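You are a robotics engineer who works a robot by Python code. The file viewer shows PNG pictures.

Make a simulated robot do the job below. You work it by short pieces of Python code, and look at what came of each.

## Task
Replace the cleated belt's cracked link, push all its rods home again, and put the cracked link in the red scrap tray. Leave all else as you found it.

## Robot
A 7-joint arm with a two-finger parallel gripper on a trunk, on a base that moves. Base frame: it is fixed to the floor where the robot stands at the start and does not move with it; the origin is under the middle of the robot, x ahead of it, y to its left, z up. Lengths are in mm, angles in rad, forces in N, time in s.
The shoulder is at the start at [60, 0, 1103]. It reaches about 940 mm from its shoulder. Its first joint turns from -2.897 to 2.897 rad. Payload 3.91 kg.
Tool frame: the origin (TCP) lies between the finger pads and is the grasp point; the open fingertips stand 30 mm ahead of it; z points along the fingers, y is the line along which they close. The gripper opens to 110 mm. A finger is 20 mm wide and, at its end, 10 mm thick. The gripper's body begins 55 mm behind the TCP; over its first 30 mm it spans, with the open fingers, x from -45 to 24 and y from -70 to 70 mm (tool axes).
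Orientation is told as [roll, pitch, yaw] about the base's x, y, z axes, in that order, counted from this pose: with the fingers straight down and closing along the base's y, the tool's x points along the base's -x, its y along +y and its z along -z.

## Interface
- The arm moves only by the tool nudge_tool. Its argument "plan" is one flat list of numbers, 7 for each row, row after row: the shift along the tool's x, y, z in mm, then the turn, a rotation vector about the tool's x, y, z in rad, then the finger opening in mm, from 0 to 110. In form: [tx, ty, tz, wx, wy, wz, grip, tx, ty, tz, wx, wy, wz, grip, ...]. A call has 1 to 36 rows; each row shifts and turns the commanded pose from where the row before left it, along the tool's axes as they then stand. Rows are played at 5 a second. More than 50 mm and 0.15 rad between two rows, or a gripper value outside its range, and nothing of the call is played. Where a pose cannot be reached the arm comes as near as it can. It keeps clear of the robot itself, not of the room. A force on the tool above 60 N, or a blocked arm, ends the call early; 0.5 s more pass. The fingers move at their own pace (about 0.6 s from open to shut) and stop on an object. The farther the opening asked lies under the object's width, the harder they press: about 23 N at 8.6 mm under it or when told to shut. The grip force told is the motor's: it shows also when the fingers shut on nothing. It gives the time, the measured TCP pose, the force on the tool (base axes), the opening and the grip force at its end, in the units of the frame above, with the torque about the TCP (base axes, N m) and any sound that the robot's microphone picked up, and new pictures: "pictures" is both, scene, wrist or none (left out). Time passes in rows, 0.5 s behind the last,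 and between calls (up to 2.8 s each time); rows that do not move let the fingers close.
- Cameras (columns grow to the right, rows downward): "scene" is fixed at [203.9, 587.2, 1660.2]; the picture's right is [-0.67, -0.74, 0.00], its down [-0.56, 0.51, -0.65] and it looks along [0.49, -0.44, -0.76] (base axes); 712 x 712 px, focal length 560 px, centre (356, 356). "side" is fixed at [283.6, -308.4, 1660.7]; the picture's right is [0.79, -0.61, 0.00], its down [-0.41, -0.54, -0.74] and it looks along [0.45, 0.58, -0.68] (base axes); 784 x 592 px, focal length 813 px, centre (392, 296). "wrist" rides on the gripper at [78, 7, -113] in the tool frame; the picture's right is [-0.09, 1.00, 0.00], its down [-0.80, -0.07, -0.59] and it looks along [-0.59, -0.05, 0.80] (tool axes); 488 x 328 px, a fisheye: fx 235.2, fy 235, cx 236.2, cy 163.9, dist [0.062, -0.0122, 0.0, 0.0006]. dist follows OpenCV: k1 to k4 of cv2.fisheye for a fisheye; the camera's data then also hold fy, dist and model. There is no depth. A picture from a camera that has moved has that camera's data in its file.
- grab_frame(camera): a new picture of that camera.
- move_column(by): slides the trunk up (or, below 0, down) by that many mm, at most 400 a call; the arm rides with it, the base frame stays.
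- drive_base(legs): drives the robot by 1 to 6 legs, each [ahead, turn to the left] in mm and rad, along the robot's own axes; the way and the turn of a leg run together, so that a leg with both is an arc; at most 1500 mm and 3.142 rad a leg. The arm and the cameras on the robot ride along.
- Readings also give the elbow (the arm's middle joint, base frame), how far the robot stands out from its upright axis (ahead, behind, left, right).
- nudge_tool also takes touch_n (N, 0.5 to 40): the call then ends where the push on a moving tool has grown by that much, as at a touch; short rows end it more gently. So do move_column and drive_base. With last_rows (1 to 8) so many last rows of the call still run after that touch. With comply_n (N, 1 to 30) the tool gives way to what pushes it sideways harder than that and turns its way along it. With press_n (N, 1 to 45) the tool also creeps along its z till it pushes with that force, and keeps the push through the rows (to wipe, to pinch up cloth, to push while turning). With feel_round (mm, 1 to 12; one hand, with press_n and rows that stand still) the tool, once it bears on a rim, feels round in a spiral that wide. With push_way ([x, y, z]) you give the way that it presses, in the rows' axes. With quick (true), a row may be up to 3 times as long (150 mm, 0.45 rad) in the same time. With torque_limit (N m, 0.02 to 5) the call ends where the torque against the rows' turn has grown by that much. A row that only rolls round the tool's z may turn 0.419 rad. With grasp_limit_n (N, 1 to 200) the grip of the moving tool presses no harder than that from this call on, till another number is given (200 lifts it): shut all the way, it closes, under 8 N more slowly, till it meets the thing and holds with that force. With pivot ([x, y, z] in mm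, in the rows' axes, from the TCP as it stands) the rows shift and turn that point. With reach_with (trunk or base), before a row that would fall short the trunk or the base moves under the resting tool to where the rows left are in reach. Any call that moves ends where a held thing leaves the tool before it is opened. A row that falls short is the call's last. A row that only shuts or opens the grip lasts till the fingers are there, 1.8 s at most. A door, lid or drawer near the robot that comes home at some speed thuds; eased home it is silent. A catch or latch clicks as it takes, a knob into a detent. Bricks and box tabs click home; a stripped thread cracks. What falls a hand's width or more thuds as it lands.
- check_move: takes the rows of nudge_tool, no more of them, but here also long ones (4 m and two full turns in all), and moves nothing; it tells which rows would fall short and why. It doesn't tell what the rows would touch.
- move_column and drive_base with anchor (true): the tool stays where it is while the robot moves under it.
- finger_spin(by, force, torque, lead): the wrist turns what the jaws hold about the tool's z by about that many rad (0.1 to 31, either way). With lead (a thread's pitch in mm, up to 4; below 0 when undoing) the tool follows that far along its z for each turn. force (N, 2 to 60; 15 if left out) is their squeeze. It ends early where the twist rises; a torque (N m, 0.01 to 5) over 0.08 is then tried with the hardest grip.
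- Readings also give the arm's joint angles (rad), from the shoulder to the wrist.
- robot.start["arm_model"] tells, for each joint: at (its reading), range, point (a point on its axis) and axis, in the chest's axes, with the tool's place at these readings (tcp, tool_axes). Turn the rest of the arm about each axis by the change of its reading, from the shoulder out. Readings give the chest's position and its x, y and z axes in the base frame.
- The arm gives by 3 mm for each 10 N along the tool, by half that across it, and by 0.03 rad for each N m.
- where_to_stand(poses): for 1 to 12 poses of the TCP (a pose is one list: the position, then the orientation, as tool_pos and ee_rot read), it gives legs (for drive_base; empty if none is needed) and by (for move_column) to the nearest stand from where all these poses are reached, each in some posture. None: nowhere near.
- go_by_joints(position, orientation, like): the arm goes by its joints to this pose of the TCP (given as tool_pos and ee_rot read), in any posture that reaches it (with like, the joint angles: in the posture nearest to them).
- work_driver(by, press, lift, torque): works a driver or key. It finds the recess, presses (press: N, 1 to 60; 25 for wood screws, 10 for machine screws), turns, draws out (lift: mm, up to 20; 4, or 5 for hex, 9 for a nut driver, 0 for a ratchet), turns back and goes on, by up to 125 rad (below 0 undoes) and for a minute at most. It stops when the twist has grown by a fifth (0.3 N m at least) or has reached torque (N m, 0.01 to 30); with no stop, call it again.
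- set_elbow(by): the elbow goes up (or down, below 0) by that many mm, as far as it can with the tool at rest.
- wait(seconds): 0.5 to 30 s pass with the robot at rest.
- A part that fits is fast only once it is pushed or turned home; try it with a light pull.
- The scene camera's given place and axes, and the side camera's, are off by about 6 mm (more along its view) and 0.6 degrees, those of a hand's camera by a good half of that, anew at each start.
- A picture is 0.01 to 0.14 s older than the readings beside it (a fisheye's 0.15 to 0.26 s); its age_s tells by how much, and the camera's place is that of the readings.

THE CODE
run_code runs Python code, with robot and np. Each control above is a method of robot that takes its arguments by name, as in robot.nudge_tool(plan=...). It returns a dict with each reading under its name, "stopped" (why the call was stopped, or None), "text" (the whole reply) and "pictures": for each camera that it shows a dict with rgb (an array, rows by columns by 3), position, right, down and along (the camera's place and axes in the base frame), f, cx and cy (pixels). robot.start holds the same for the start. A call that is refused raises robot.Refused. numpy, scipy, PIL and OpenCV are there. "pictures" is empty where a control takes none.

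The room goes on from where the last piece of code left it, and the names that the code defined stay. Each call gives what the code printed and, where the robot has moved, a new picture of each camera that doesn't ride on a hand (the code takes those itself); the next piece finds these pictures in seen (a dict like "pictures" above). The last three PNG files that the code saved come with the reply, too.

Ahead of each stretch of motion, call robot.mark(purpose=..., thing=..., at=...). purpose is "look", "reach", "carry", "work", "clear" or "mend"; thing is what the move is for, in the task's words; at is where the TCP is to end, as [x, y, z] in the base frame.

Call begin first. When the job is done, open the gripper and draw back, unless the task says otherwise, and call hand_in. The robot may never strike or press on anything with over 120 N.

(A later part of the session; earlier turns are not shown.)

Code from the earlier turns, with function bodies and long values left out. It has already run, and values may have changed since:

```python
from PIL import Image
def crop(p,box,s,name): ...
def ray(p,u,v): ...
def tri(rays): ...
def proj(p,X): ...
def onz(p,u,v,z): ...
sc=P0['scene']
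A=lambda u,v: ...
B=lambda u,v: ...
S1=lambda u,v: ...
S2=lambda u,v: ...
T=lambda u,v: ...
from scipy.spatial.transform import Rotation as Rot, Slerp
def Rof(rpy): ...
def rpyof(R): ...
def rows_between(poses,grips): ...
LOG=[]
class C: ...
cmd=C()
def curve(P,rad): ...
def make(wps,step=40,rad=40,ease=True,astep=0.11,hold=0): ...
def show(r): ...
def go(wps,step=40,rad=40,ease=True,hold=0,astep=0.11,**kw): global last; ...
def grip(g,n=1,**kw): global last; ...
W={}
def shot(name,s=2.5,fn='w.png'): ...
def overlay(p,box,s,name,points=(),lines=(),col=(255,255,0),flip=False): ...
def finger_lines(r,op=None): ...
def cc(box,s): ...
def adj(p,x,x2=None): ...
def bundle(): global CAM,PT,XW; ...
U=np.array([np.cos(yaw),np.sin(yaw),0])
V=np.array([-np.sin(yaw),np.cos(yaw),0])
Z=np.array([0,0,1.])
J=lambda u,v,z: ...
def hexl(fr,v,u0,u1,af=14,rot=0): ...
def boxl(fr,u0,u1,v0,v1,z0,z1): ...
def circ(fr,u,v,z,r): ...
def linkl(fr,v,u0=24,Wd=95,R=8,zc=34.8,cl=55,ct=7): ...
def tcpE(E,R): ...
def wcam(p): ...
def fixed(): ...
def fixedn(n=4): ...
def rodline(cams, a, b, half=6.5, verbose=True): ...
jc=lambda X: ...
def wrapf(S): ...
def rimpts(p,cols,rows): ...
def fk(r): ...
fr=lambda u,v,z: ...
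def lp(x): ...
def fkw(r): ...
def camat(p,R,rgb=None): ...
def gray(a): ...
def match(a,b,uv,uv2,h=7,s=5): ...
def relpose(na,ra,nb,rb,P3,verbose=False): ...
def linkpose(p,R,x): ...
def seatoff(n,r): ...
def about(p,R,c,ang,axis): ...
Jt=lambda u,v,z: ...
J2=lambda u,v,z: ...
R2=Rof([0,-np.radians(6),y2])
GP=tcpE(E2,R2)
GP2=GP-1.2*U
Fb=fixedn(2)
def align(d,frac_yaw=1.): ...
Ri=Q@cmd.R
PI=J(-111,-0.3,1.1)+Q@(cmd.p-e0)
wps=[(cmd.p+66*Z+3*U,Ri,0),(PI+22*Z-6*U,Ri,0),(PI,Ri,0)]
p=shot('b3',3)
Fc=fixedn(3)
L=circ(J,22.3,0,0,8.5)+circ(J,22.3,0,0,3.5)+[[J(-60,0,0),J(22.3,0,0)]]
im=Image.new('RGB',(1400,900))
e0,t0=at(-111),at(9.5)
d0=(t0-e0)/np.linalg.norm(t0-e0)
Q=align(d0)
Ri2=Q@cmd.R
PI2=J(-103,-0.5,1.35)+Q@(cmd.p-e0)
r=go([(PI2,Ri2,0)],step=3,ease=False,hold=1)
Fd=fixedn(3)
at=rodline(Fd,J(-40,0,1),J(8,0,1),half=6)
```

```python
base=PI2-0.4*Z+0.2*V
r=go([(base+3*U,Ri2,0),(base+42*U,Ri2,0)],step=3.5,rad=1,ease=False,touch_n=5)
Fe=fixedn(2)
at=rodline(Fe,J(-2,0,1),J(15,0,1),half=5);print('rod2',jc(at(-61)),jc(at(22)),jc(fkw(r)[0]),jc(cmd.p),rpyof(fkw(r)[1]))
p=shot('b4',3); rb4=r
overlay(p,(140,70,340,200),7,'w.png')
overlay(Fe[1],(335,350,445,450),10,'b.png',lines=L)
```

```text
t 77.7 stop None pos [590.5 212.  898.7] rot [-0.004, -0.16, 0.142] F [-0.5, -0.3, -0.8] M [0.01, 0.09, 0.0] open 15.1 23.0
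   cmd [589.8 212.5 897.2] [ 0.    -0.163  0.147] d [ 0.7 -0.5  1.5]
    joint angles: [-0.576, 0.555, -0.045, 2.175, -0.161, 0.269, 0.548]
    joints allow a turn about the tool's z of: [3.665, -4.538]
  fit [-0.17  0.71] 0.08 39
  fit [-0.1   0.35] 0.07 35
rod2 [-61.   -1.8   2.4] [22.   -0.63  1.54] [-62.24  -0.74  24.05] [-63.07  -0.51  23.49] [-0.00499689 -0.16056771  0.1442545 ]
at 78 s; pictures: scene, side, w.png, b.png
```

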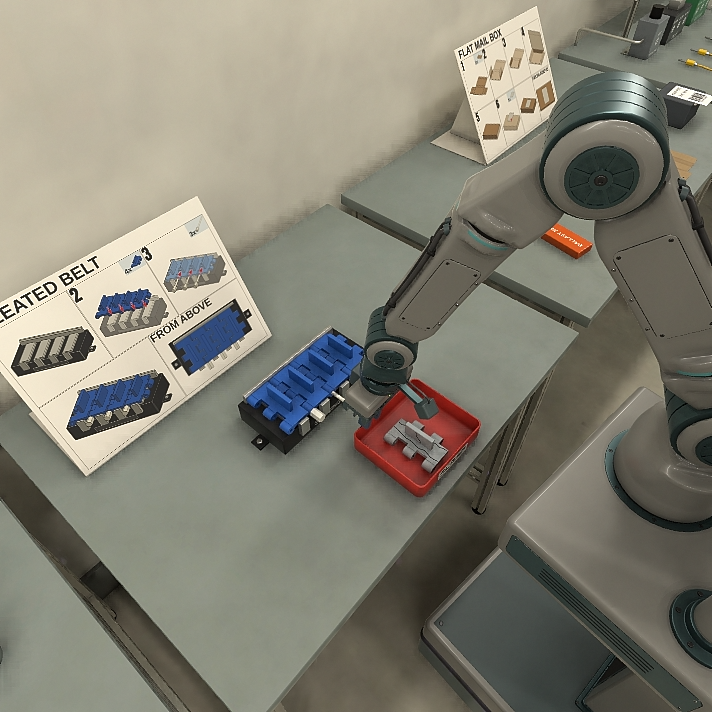

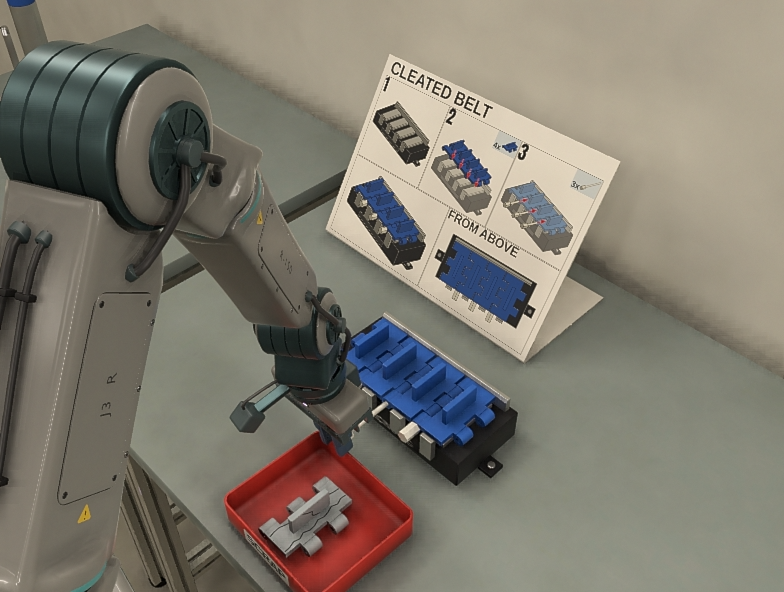

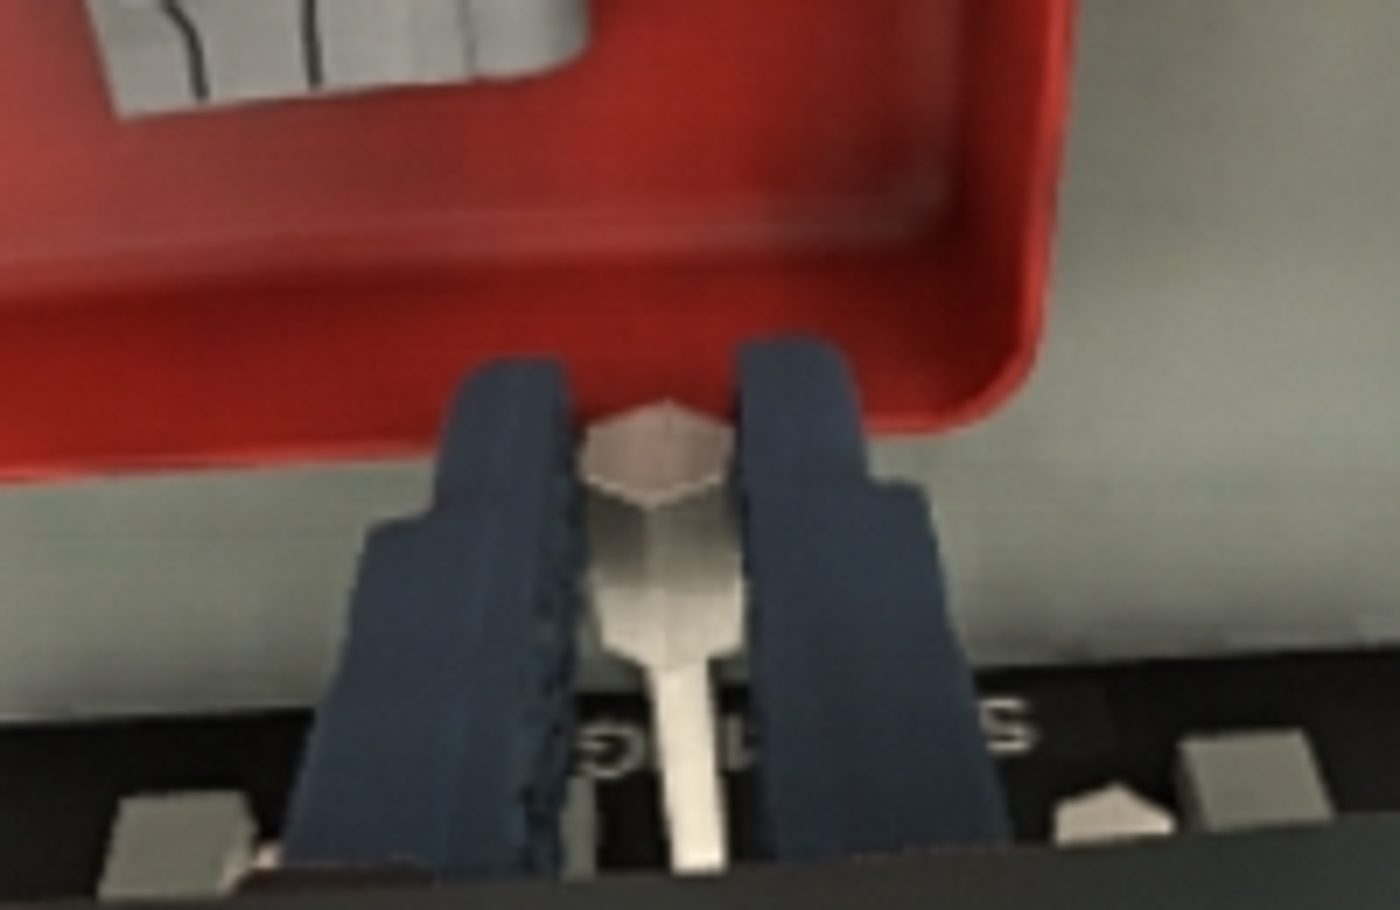

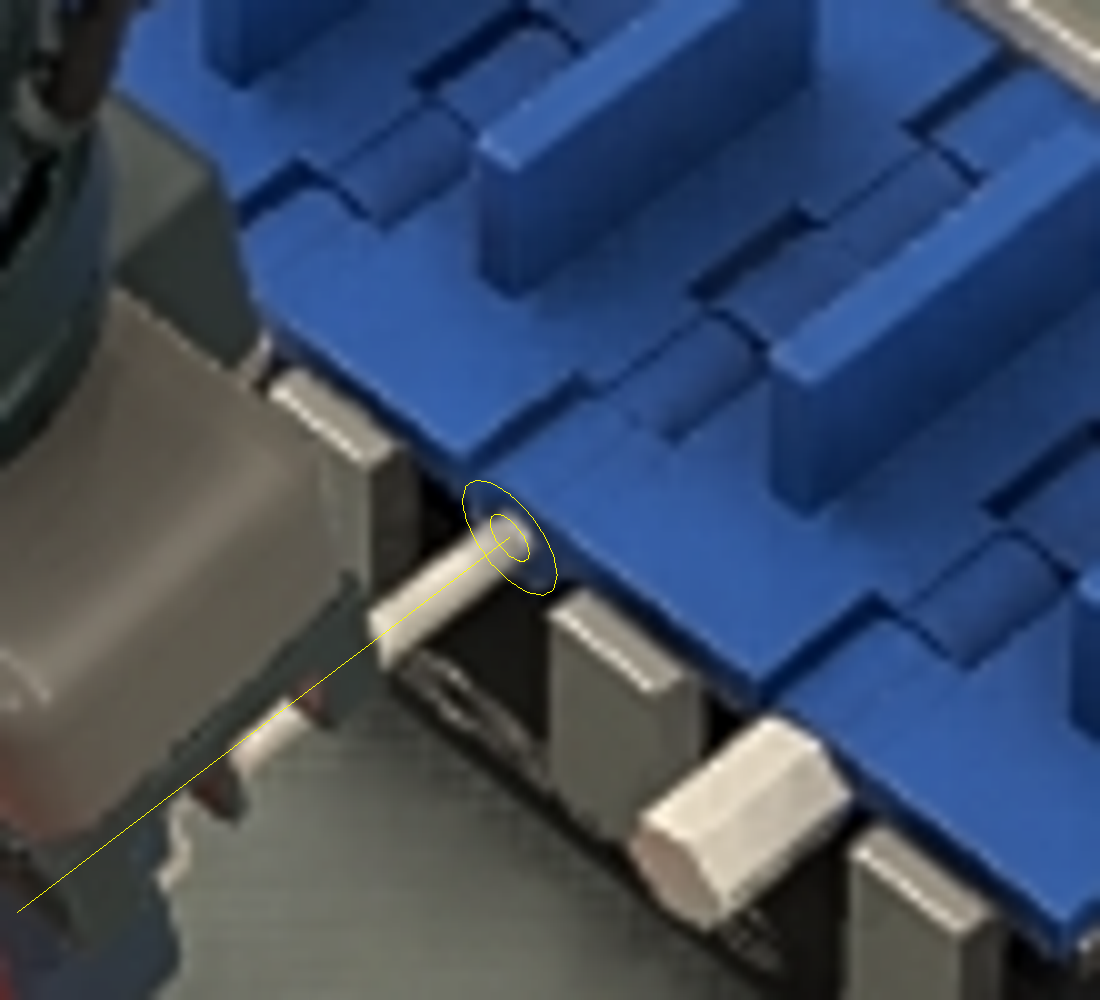

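```python
base2=base-0.8*Z+0.7*V
r=go([(base2+48*U,Ri2,0),(base2+108*U,Ri2,0)],step=4,rad=2,ease=False,touch_n=9)
p=shot('b5',3); rb5=r
print(jc(fkw(r)[0]),jc(cmd.p))
overlay(p,(130,90,350,200),6.5,'w.png')
```

```text
t 81.5 stop None pos [653.  221.2 897.8] rot [-0.005, -0.154, 0.14] F [-8.4, -1.8, 1.0] M [-0.02, 0.19, -0.06] open 15.1 22.9
   cmd [655.1 221.7 896.4] [ 0.    -0.163  0.147] d [-2.1 -0.5  1.4]
    joint angles: [-0.485, 0.646, -0.002, 1.97, -0.147, 0.386, 0.476]
    joints allow a turn about the tool's z of: [3.665, -4.363]
[ 1.08 -0.41 23.14] [ 2.93  0.19 22.69]
at 82 s; pictures: scene, side, w.png
```

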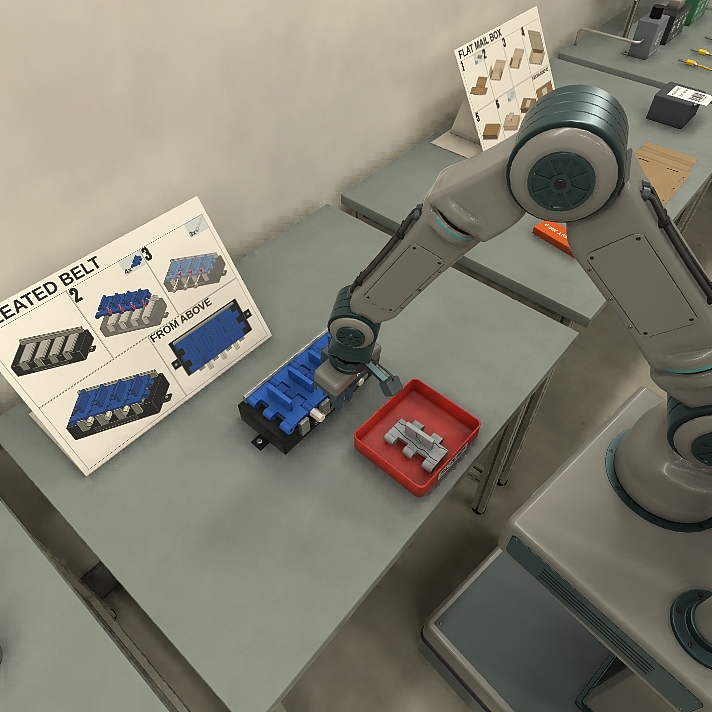

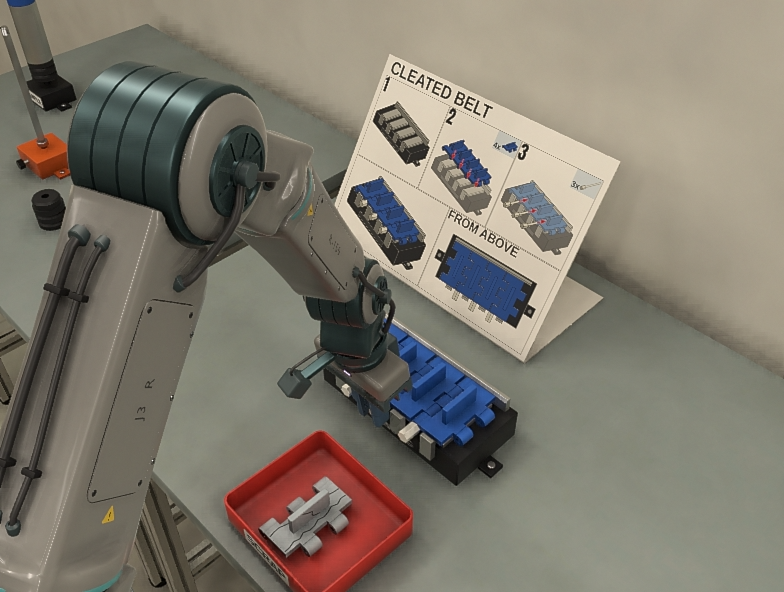

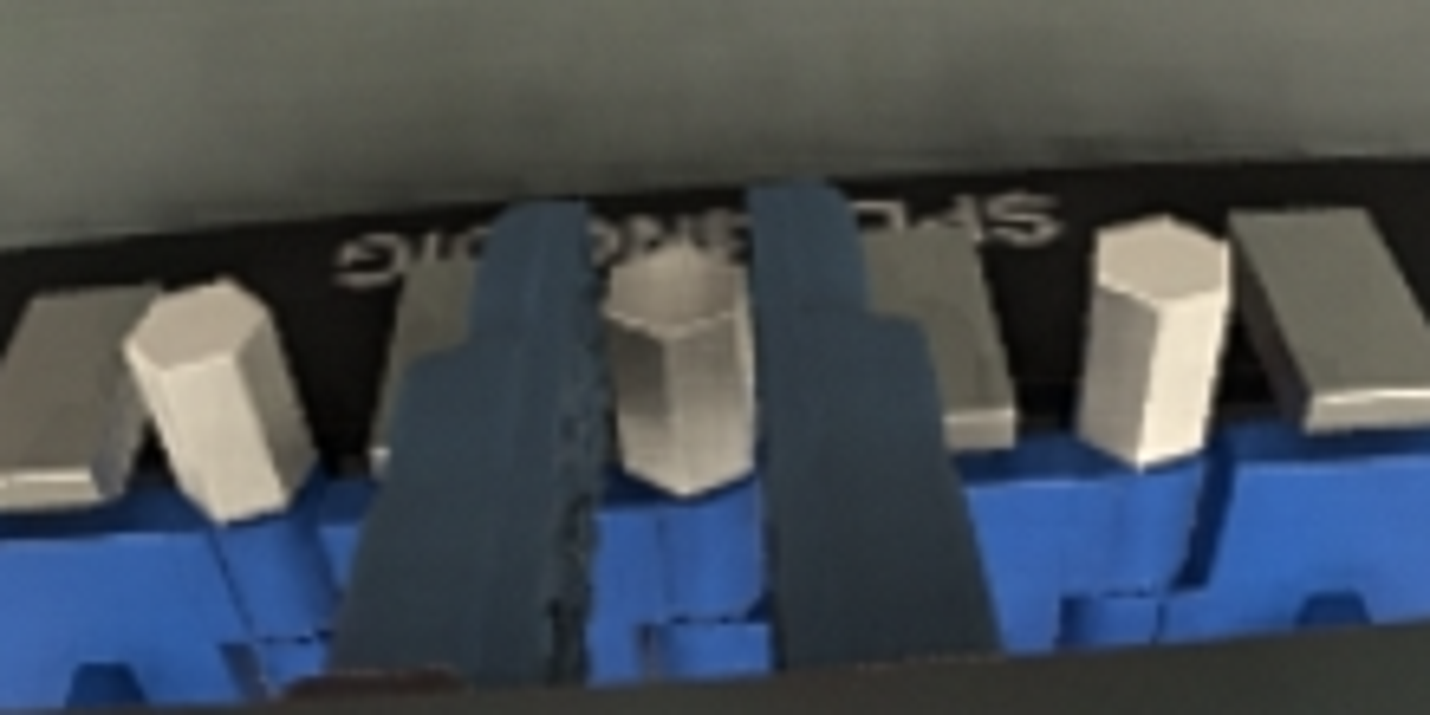

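```python
back=cmd.p-3.6*U
END=back+130*Z-70*U
robot.mark(purpose="clear",thing="the middle rod and the belt",at=[float(x) for x in END])
ps=[(cmd.p,Ri2),(back,Ri2),(back,Ri2),(back,Ri2)]
r=robot.nudge_tool(plan=rows_between(ps,[0,32,32]));cmd.p=back;cmd.g=32;LOG.append(r);show(r)
p=shot('c1',3)
overlay(p,(130,90,350,200),6.5,'a.png')
rows,poses=make([(back+45*Z-10*U,Ri2,32),(END,Ri2,32)],step=32,rad=30,hold=1)
for i,(pp,_) in enumerate(poses[1:]): rows[i,6]=32 if pp[2]<back[2]+55 else 80
r=robot.nudge_tool(plan=[float(x) for x in rows.ravel()]);cmd.p=END;cmd.g=80;LOG.append(r);show(r)
p=shot('c2',3); rc2=r
FE=fixedn(4)
im=Image.new('RGB',(1400,1200))
im.paste(overlay(CAM['side'],(315,305,525,485),3.33,None),(0,0));im.paste(overlay(FE[1],(315,305,525,485),3.33,None),(700,0))
im.paste(overlay(CAM['scene'],(230,320,390,457),4.37,None),(0,600));im.paste(overlay(FE[0],(230,320,390,457),4.37,None),(700,600));im.save('b.png')
overlay(p,(130,40,350,200),6.5,'w.png')
```

```text
t 82.4 stop None pos [653.4 220.1 897.4] rot [-0.002, -0.157, 0.141] F [-0.4, 0.2, -0.2] M [-0.02, 0.0, 0.01] open 31.6 0.1
   cmd [651.6 221.2 896.4] [ 0.    -0.163  0.147] d [ 1.8 -1.1  1. ]
    mean force: [-0.1, 0.1, 0.2]
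    joint angles: [-0.482, 0.642, 0.0, 1.977, -0.145, 0.374, 0.475]
    joints allow a turn about the tool's z of: [3.665, -4.363]
t 84.4 stop None pos [ 582.5  212.2 1026. ] rot [-0.002, -0.159, 0.141] F [0.5, 1.5, 0.4] M [0.02, 0.04, 0.04] open 79.7 0.1
   cmd [ 582.1  212.2 1026.4] [ 0.    -0.163  0.147] d [ 0.4 -0.  -0.4]
    joint angles: [-0.524, 0.26, 0.023, 2.135, -0.122, 0.604, 0.503]
    joints allow a turn about the tool's z of: [3.665, -4.363]
at 84 s; pictures: scene, side, a.png, b.png, w.png
```

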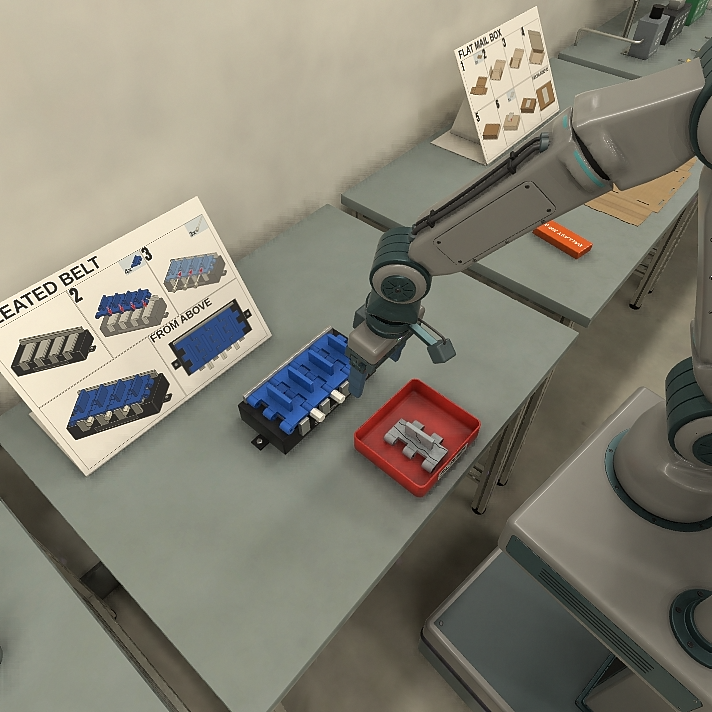

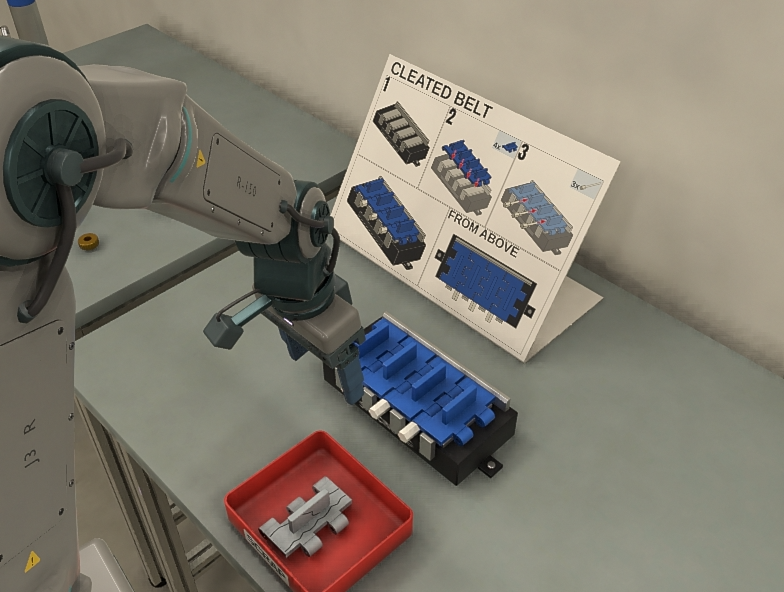

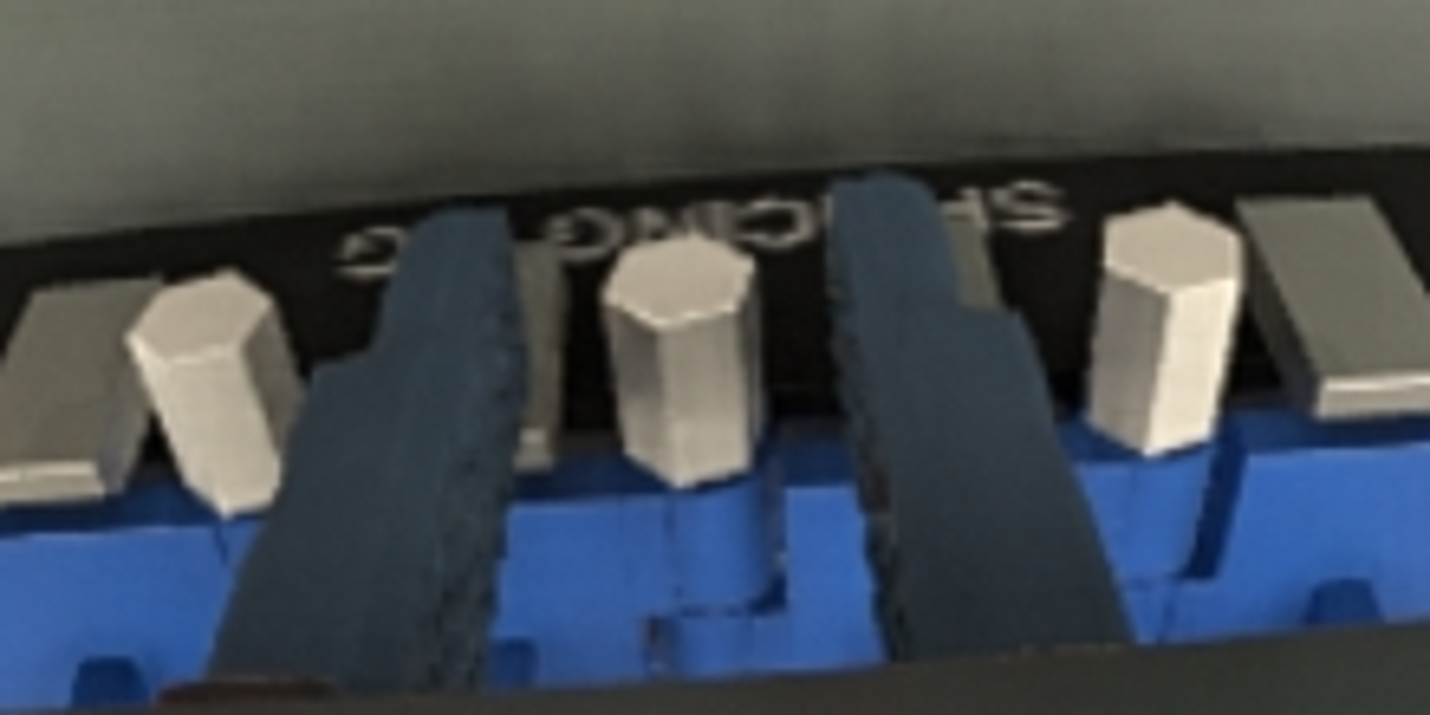

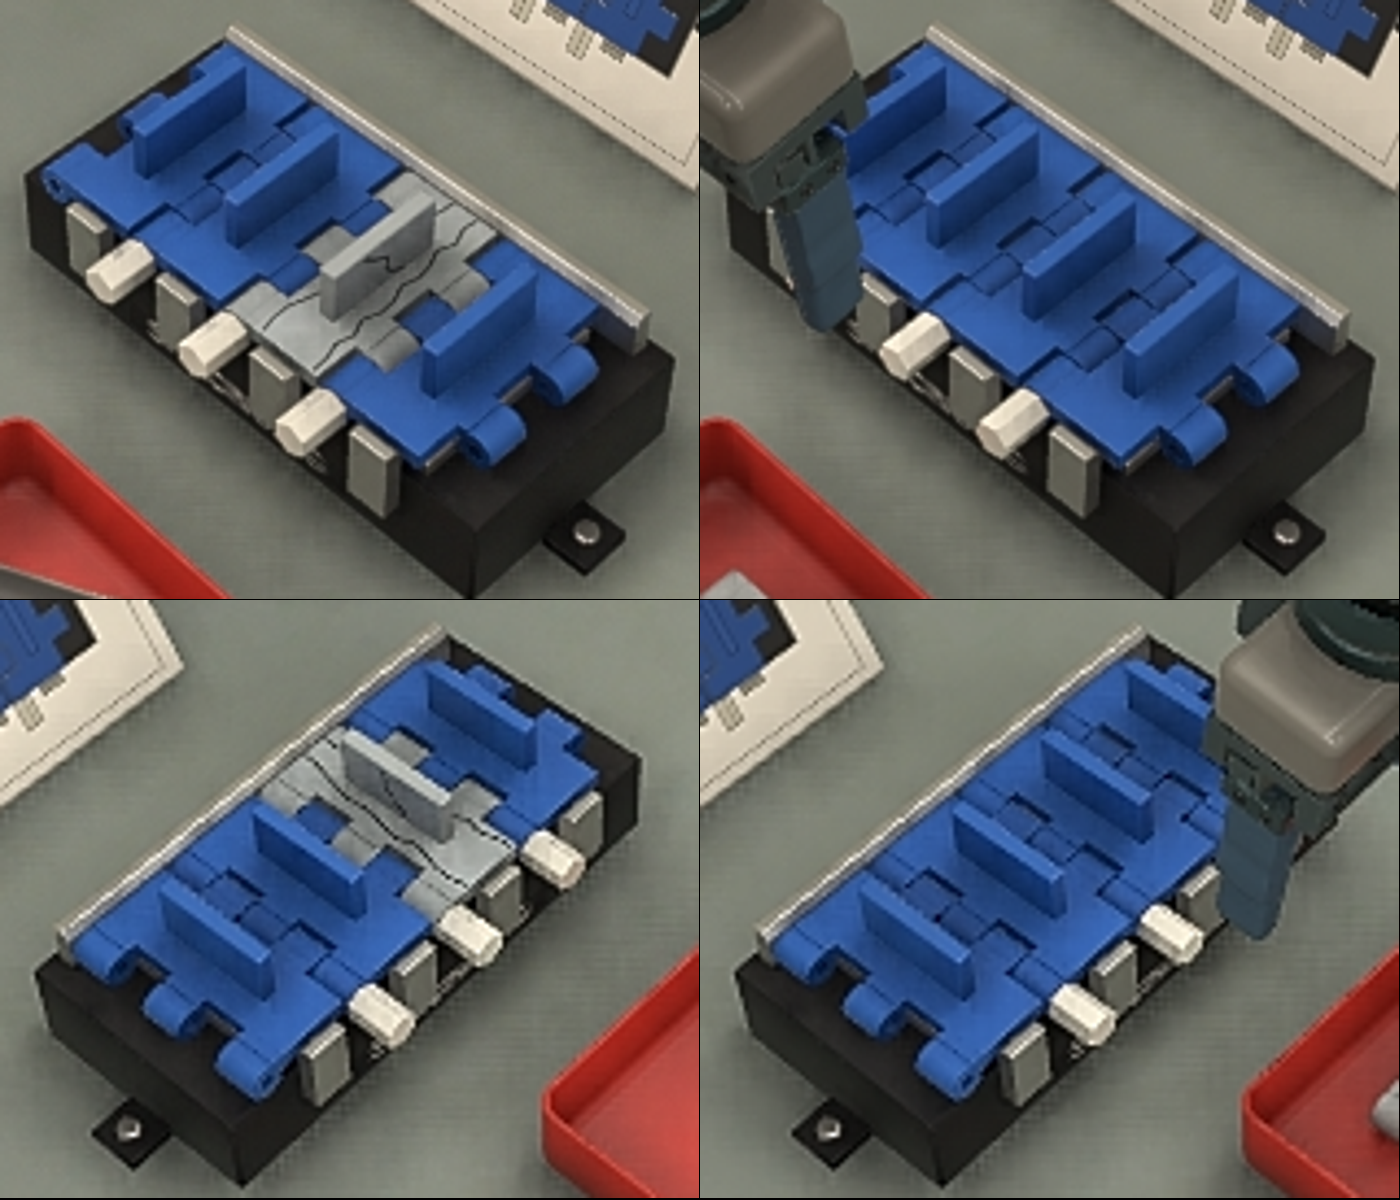

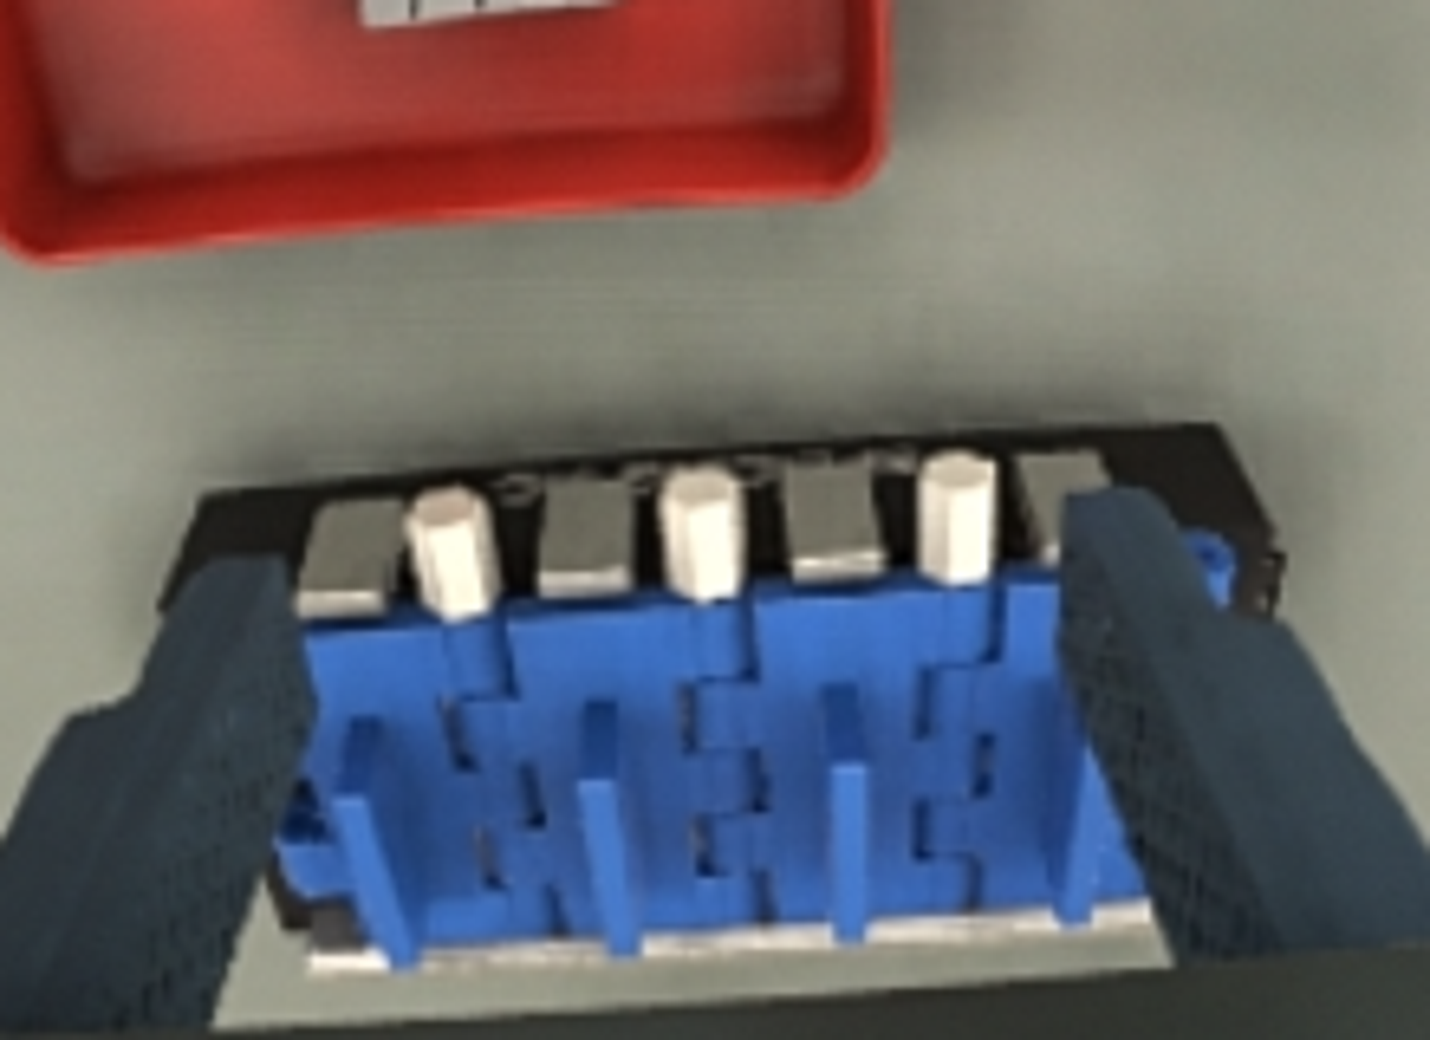

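```python
def cen(q,X,h=11):
    uv=proj(q,X)[0];x0,y0=int(uv[0])-h,int(uv[1])-h
    g=q['rgb'][y0:y0+2*h+2,x0:x0+2*h+2].astype(float);w=np.clip((g[...,0]-135)/25,0,1)*(g[...,0]>=g[...,2]+5)
    from scipy.ndimage import label,binary_dilation
    lb,n=label(w>.5);m=binary_dilation(lb==lb[h,h]);w=w*m
    yy,xx=np.mgrid[:w.shape[0],:w.shape[1]];return np.array([x0+(xx*w).sum()/w.sum(),y0+(yy*w).sum()/w.sum()])
for n,v in(('rod1',50.8),('rod2',0),('rod3',-50.8)):
    for i,k in enumerate(('scene','side')):
        if (n,k) in(('rod1','side'),('rod3','scene')):continue
        X=J(11,v,2);du=proj(CAM[k],X+U)[0]-proj(CAM[k],X)[0]
        d=cen(FE[i],X,14)-cen(CAM[k],X,14);print(n,k,'inward mm',round(d@du/(du@du),2),d.round(2))
for n,X in dict(c1=J(44,76.2,34.8),c2=J(44,25.4,34.8),trayFL=J(-58,32,-13),trayNL=J(-199,36,-14)).items():
    uv=proj(CAM['scene'],X)[0];m,s_=match(sc['rgb'],FE[0]['rgb'],uv,uv,h=5,s=3);print(n,(m-uv).round(2),round(s_,2))
im=Image.new('RGB',(1440,1200))
im.paste(overlay(CAM['side'],(360,390,432,450),10,None),(0,0));im.paste(overlay(FE[1],(360,390,432,450),10,None),(720,0))
im.paste(overlay(CAM['scene'],(298,380,352,425),13.3,None),(0,600));im.paste(overlay(FE[0],(298,380,352,425),13.3,None),(720,600));im.save('b.png')
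```

```text
rod1 scene inward mm -0.76 [0.45 0.08]
rod2 scene inward mm -0.73 [ 0.49 -0.03]
rod2 side inward mm 0.45 [0.84 0.56]
rod3 side inward mm 0.48 [0.93 0.59]
c1 [0. 0.] 0.99
c2 [-0.5 -0.5] 0.62
trayFL [0. 0.] 0.98
trayNL [0. 0.] 0.97
at 84 s; pictures: b.png
```

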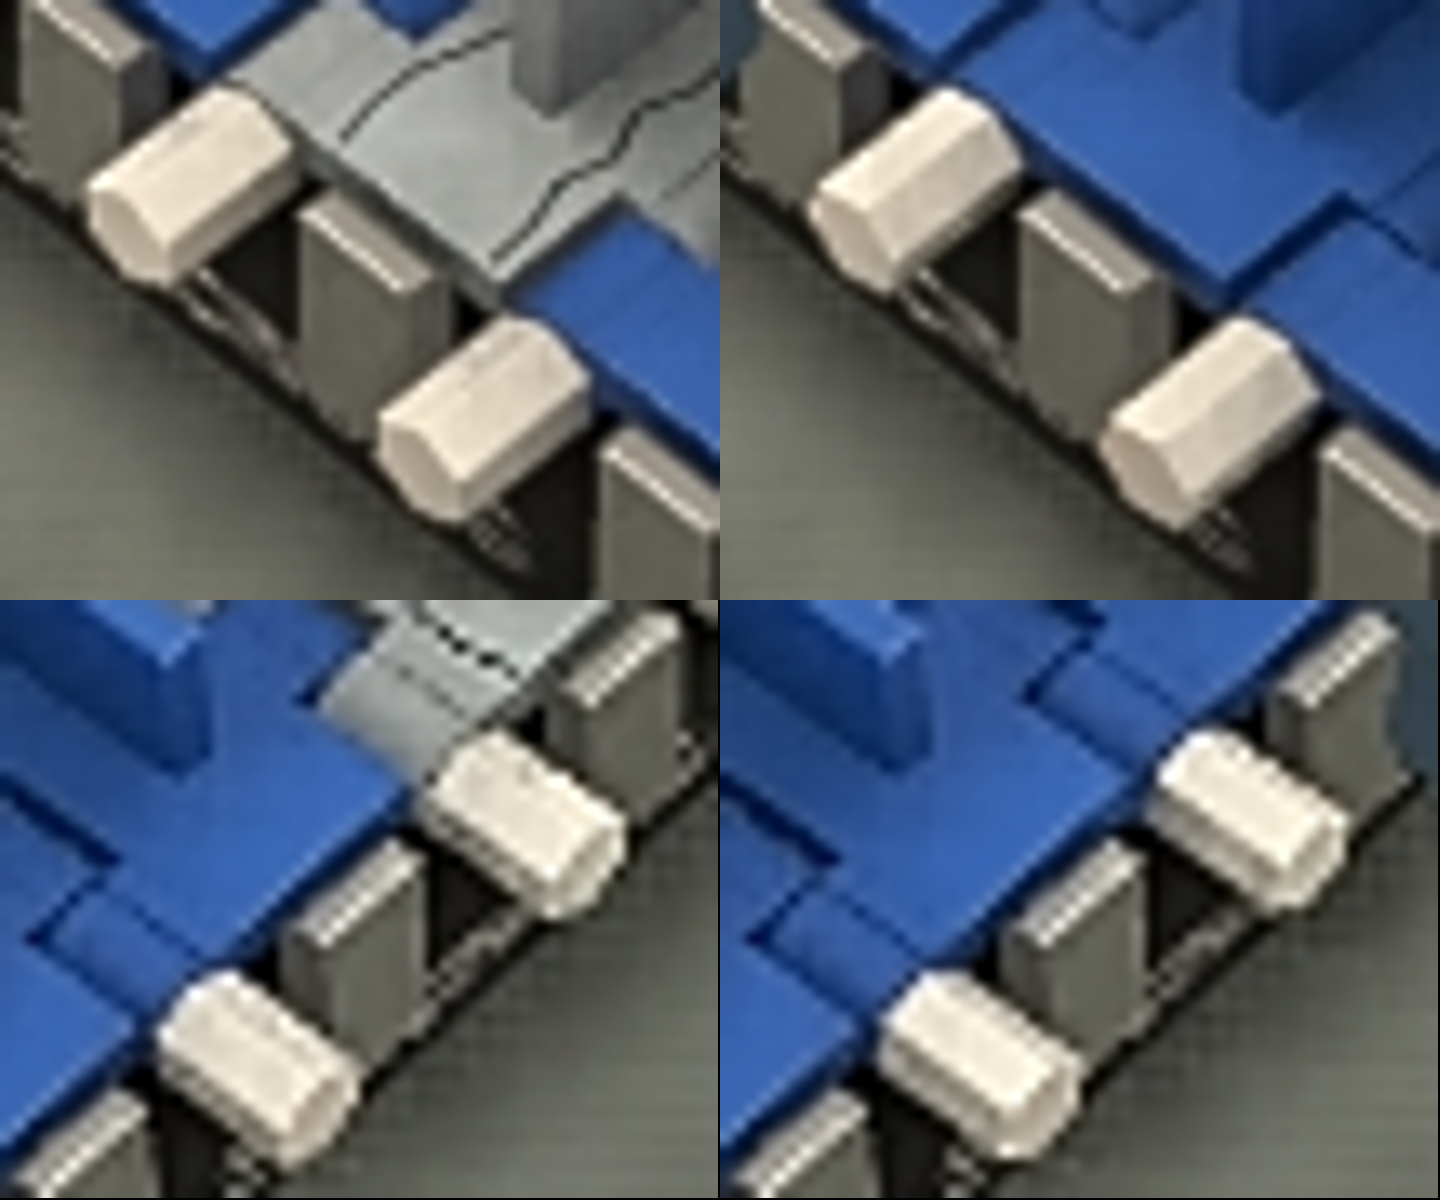

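Request:
hand_in()

```text
Handed in.
```

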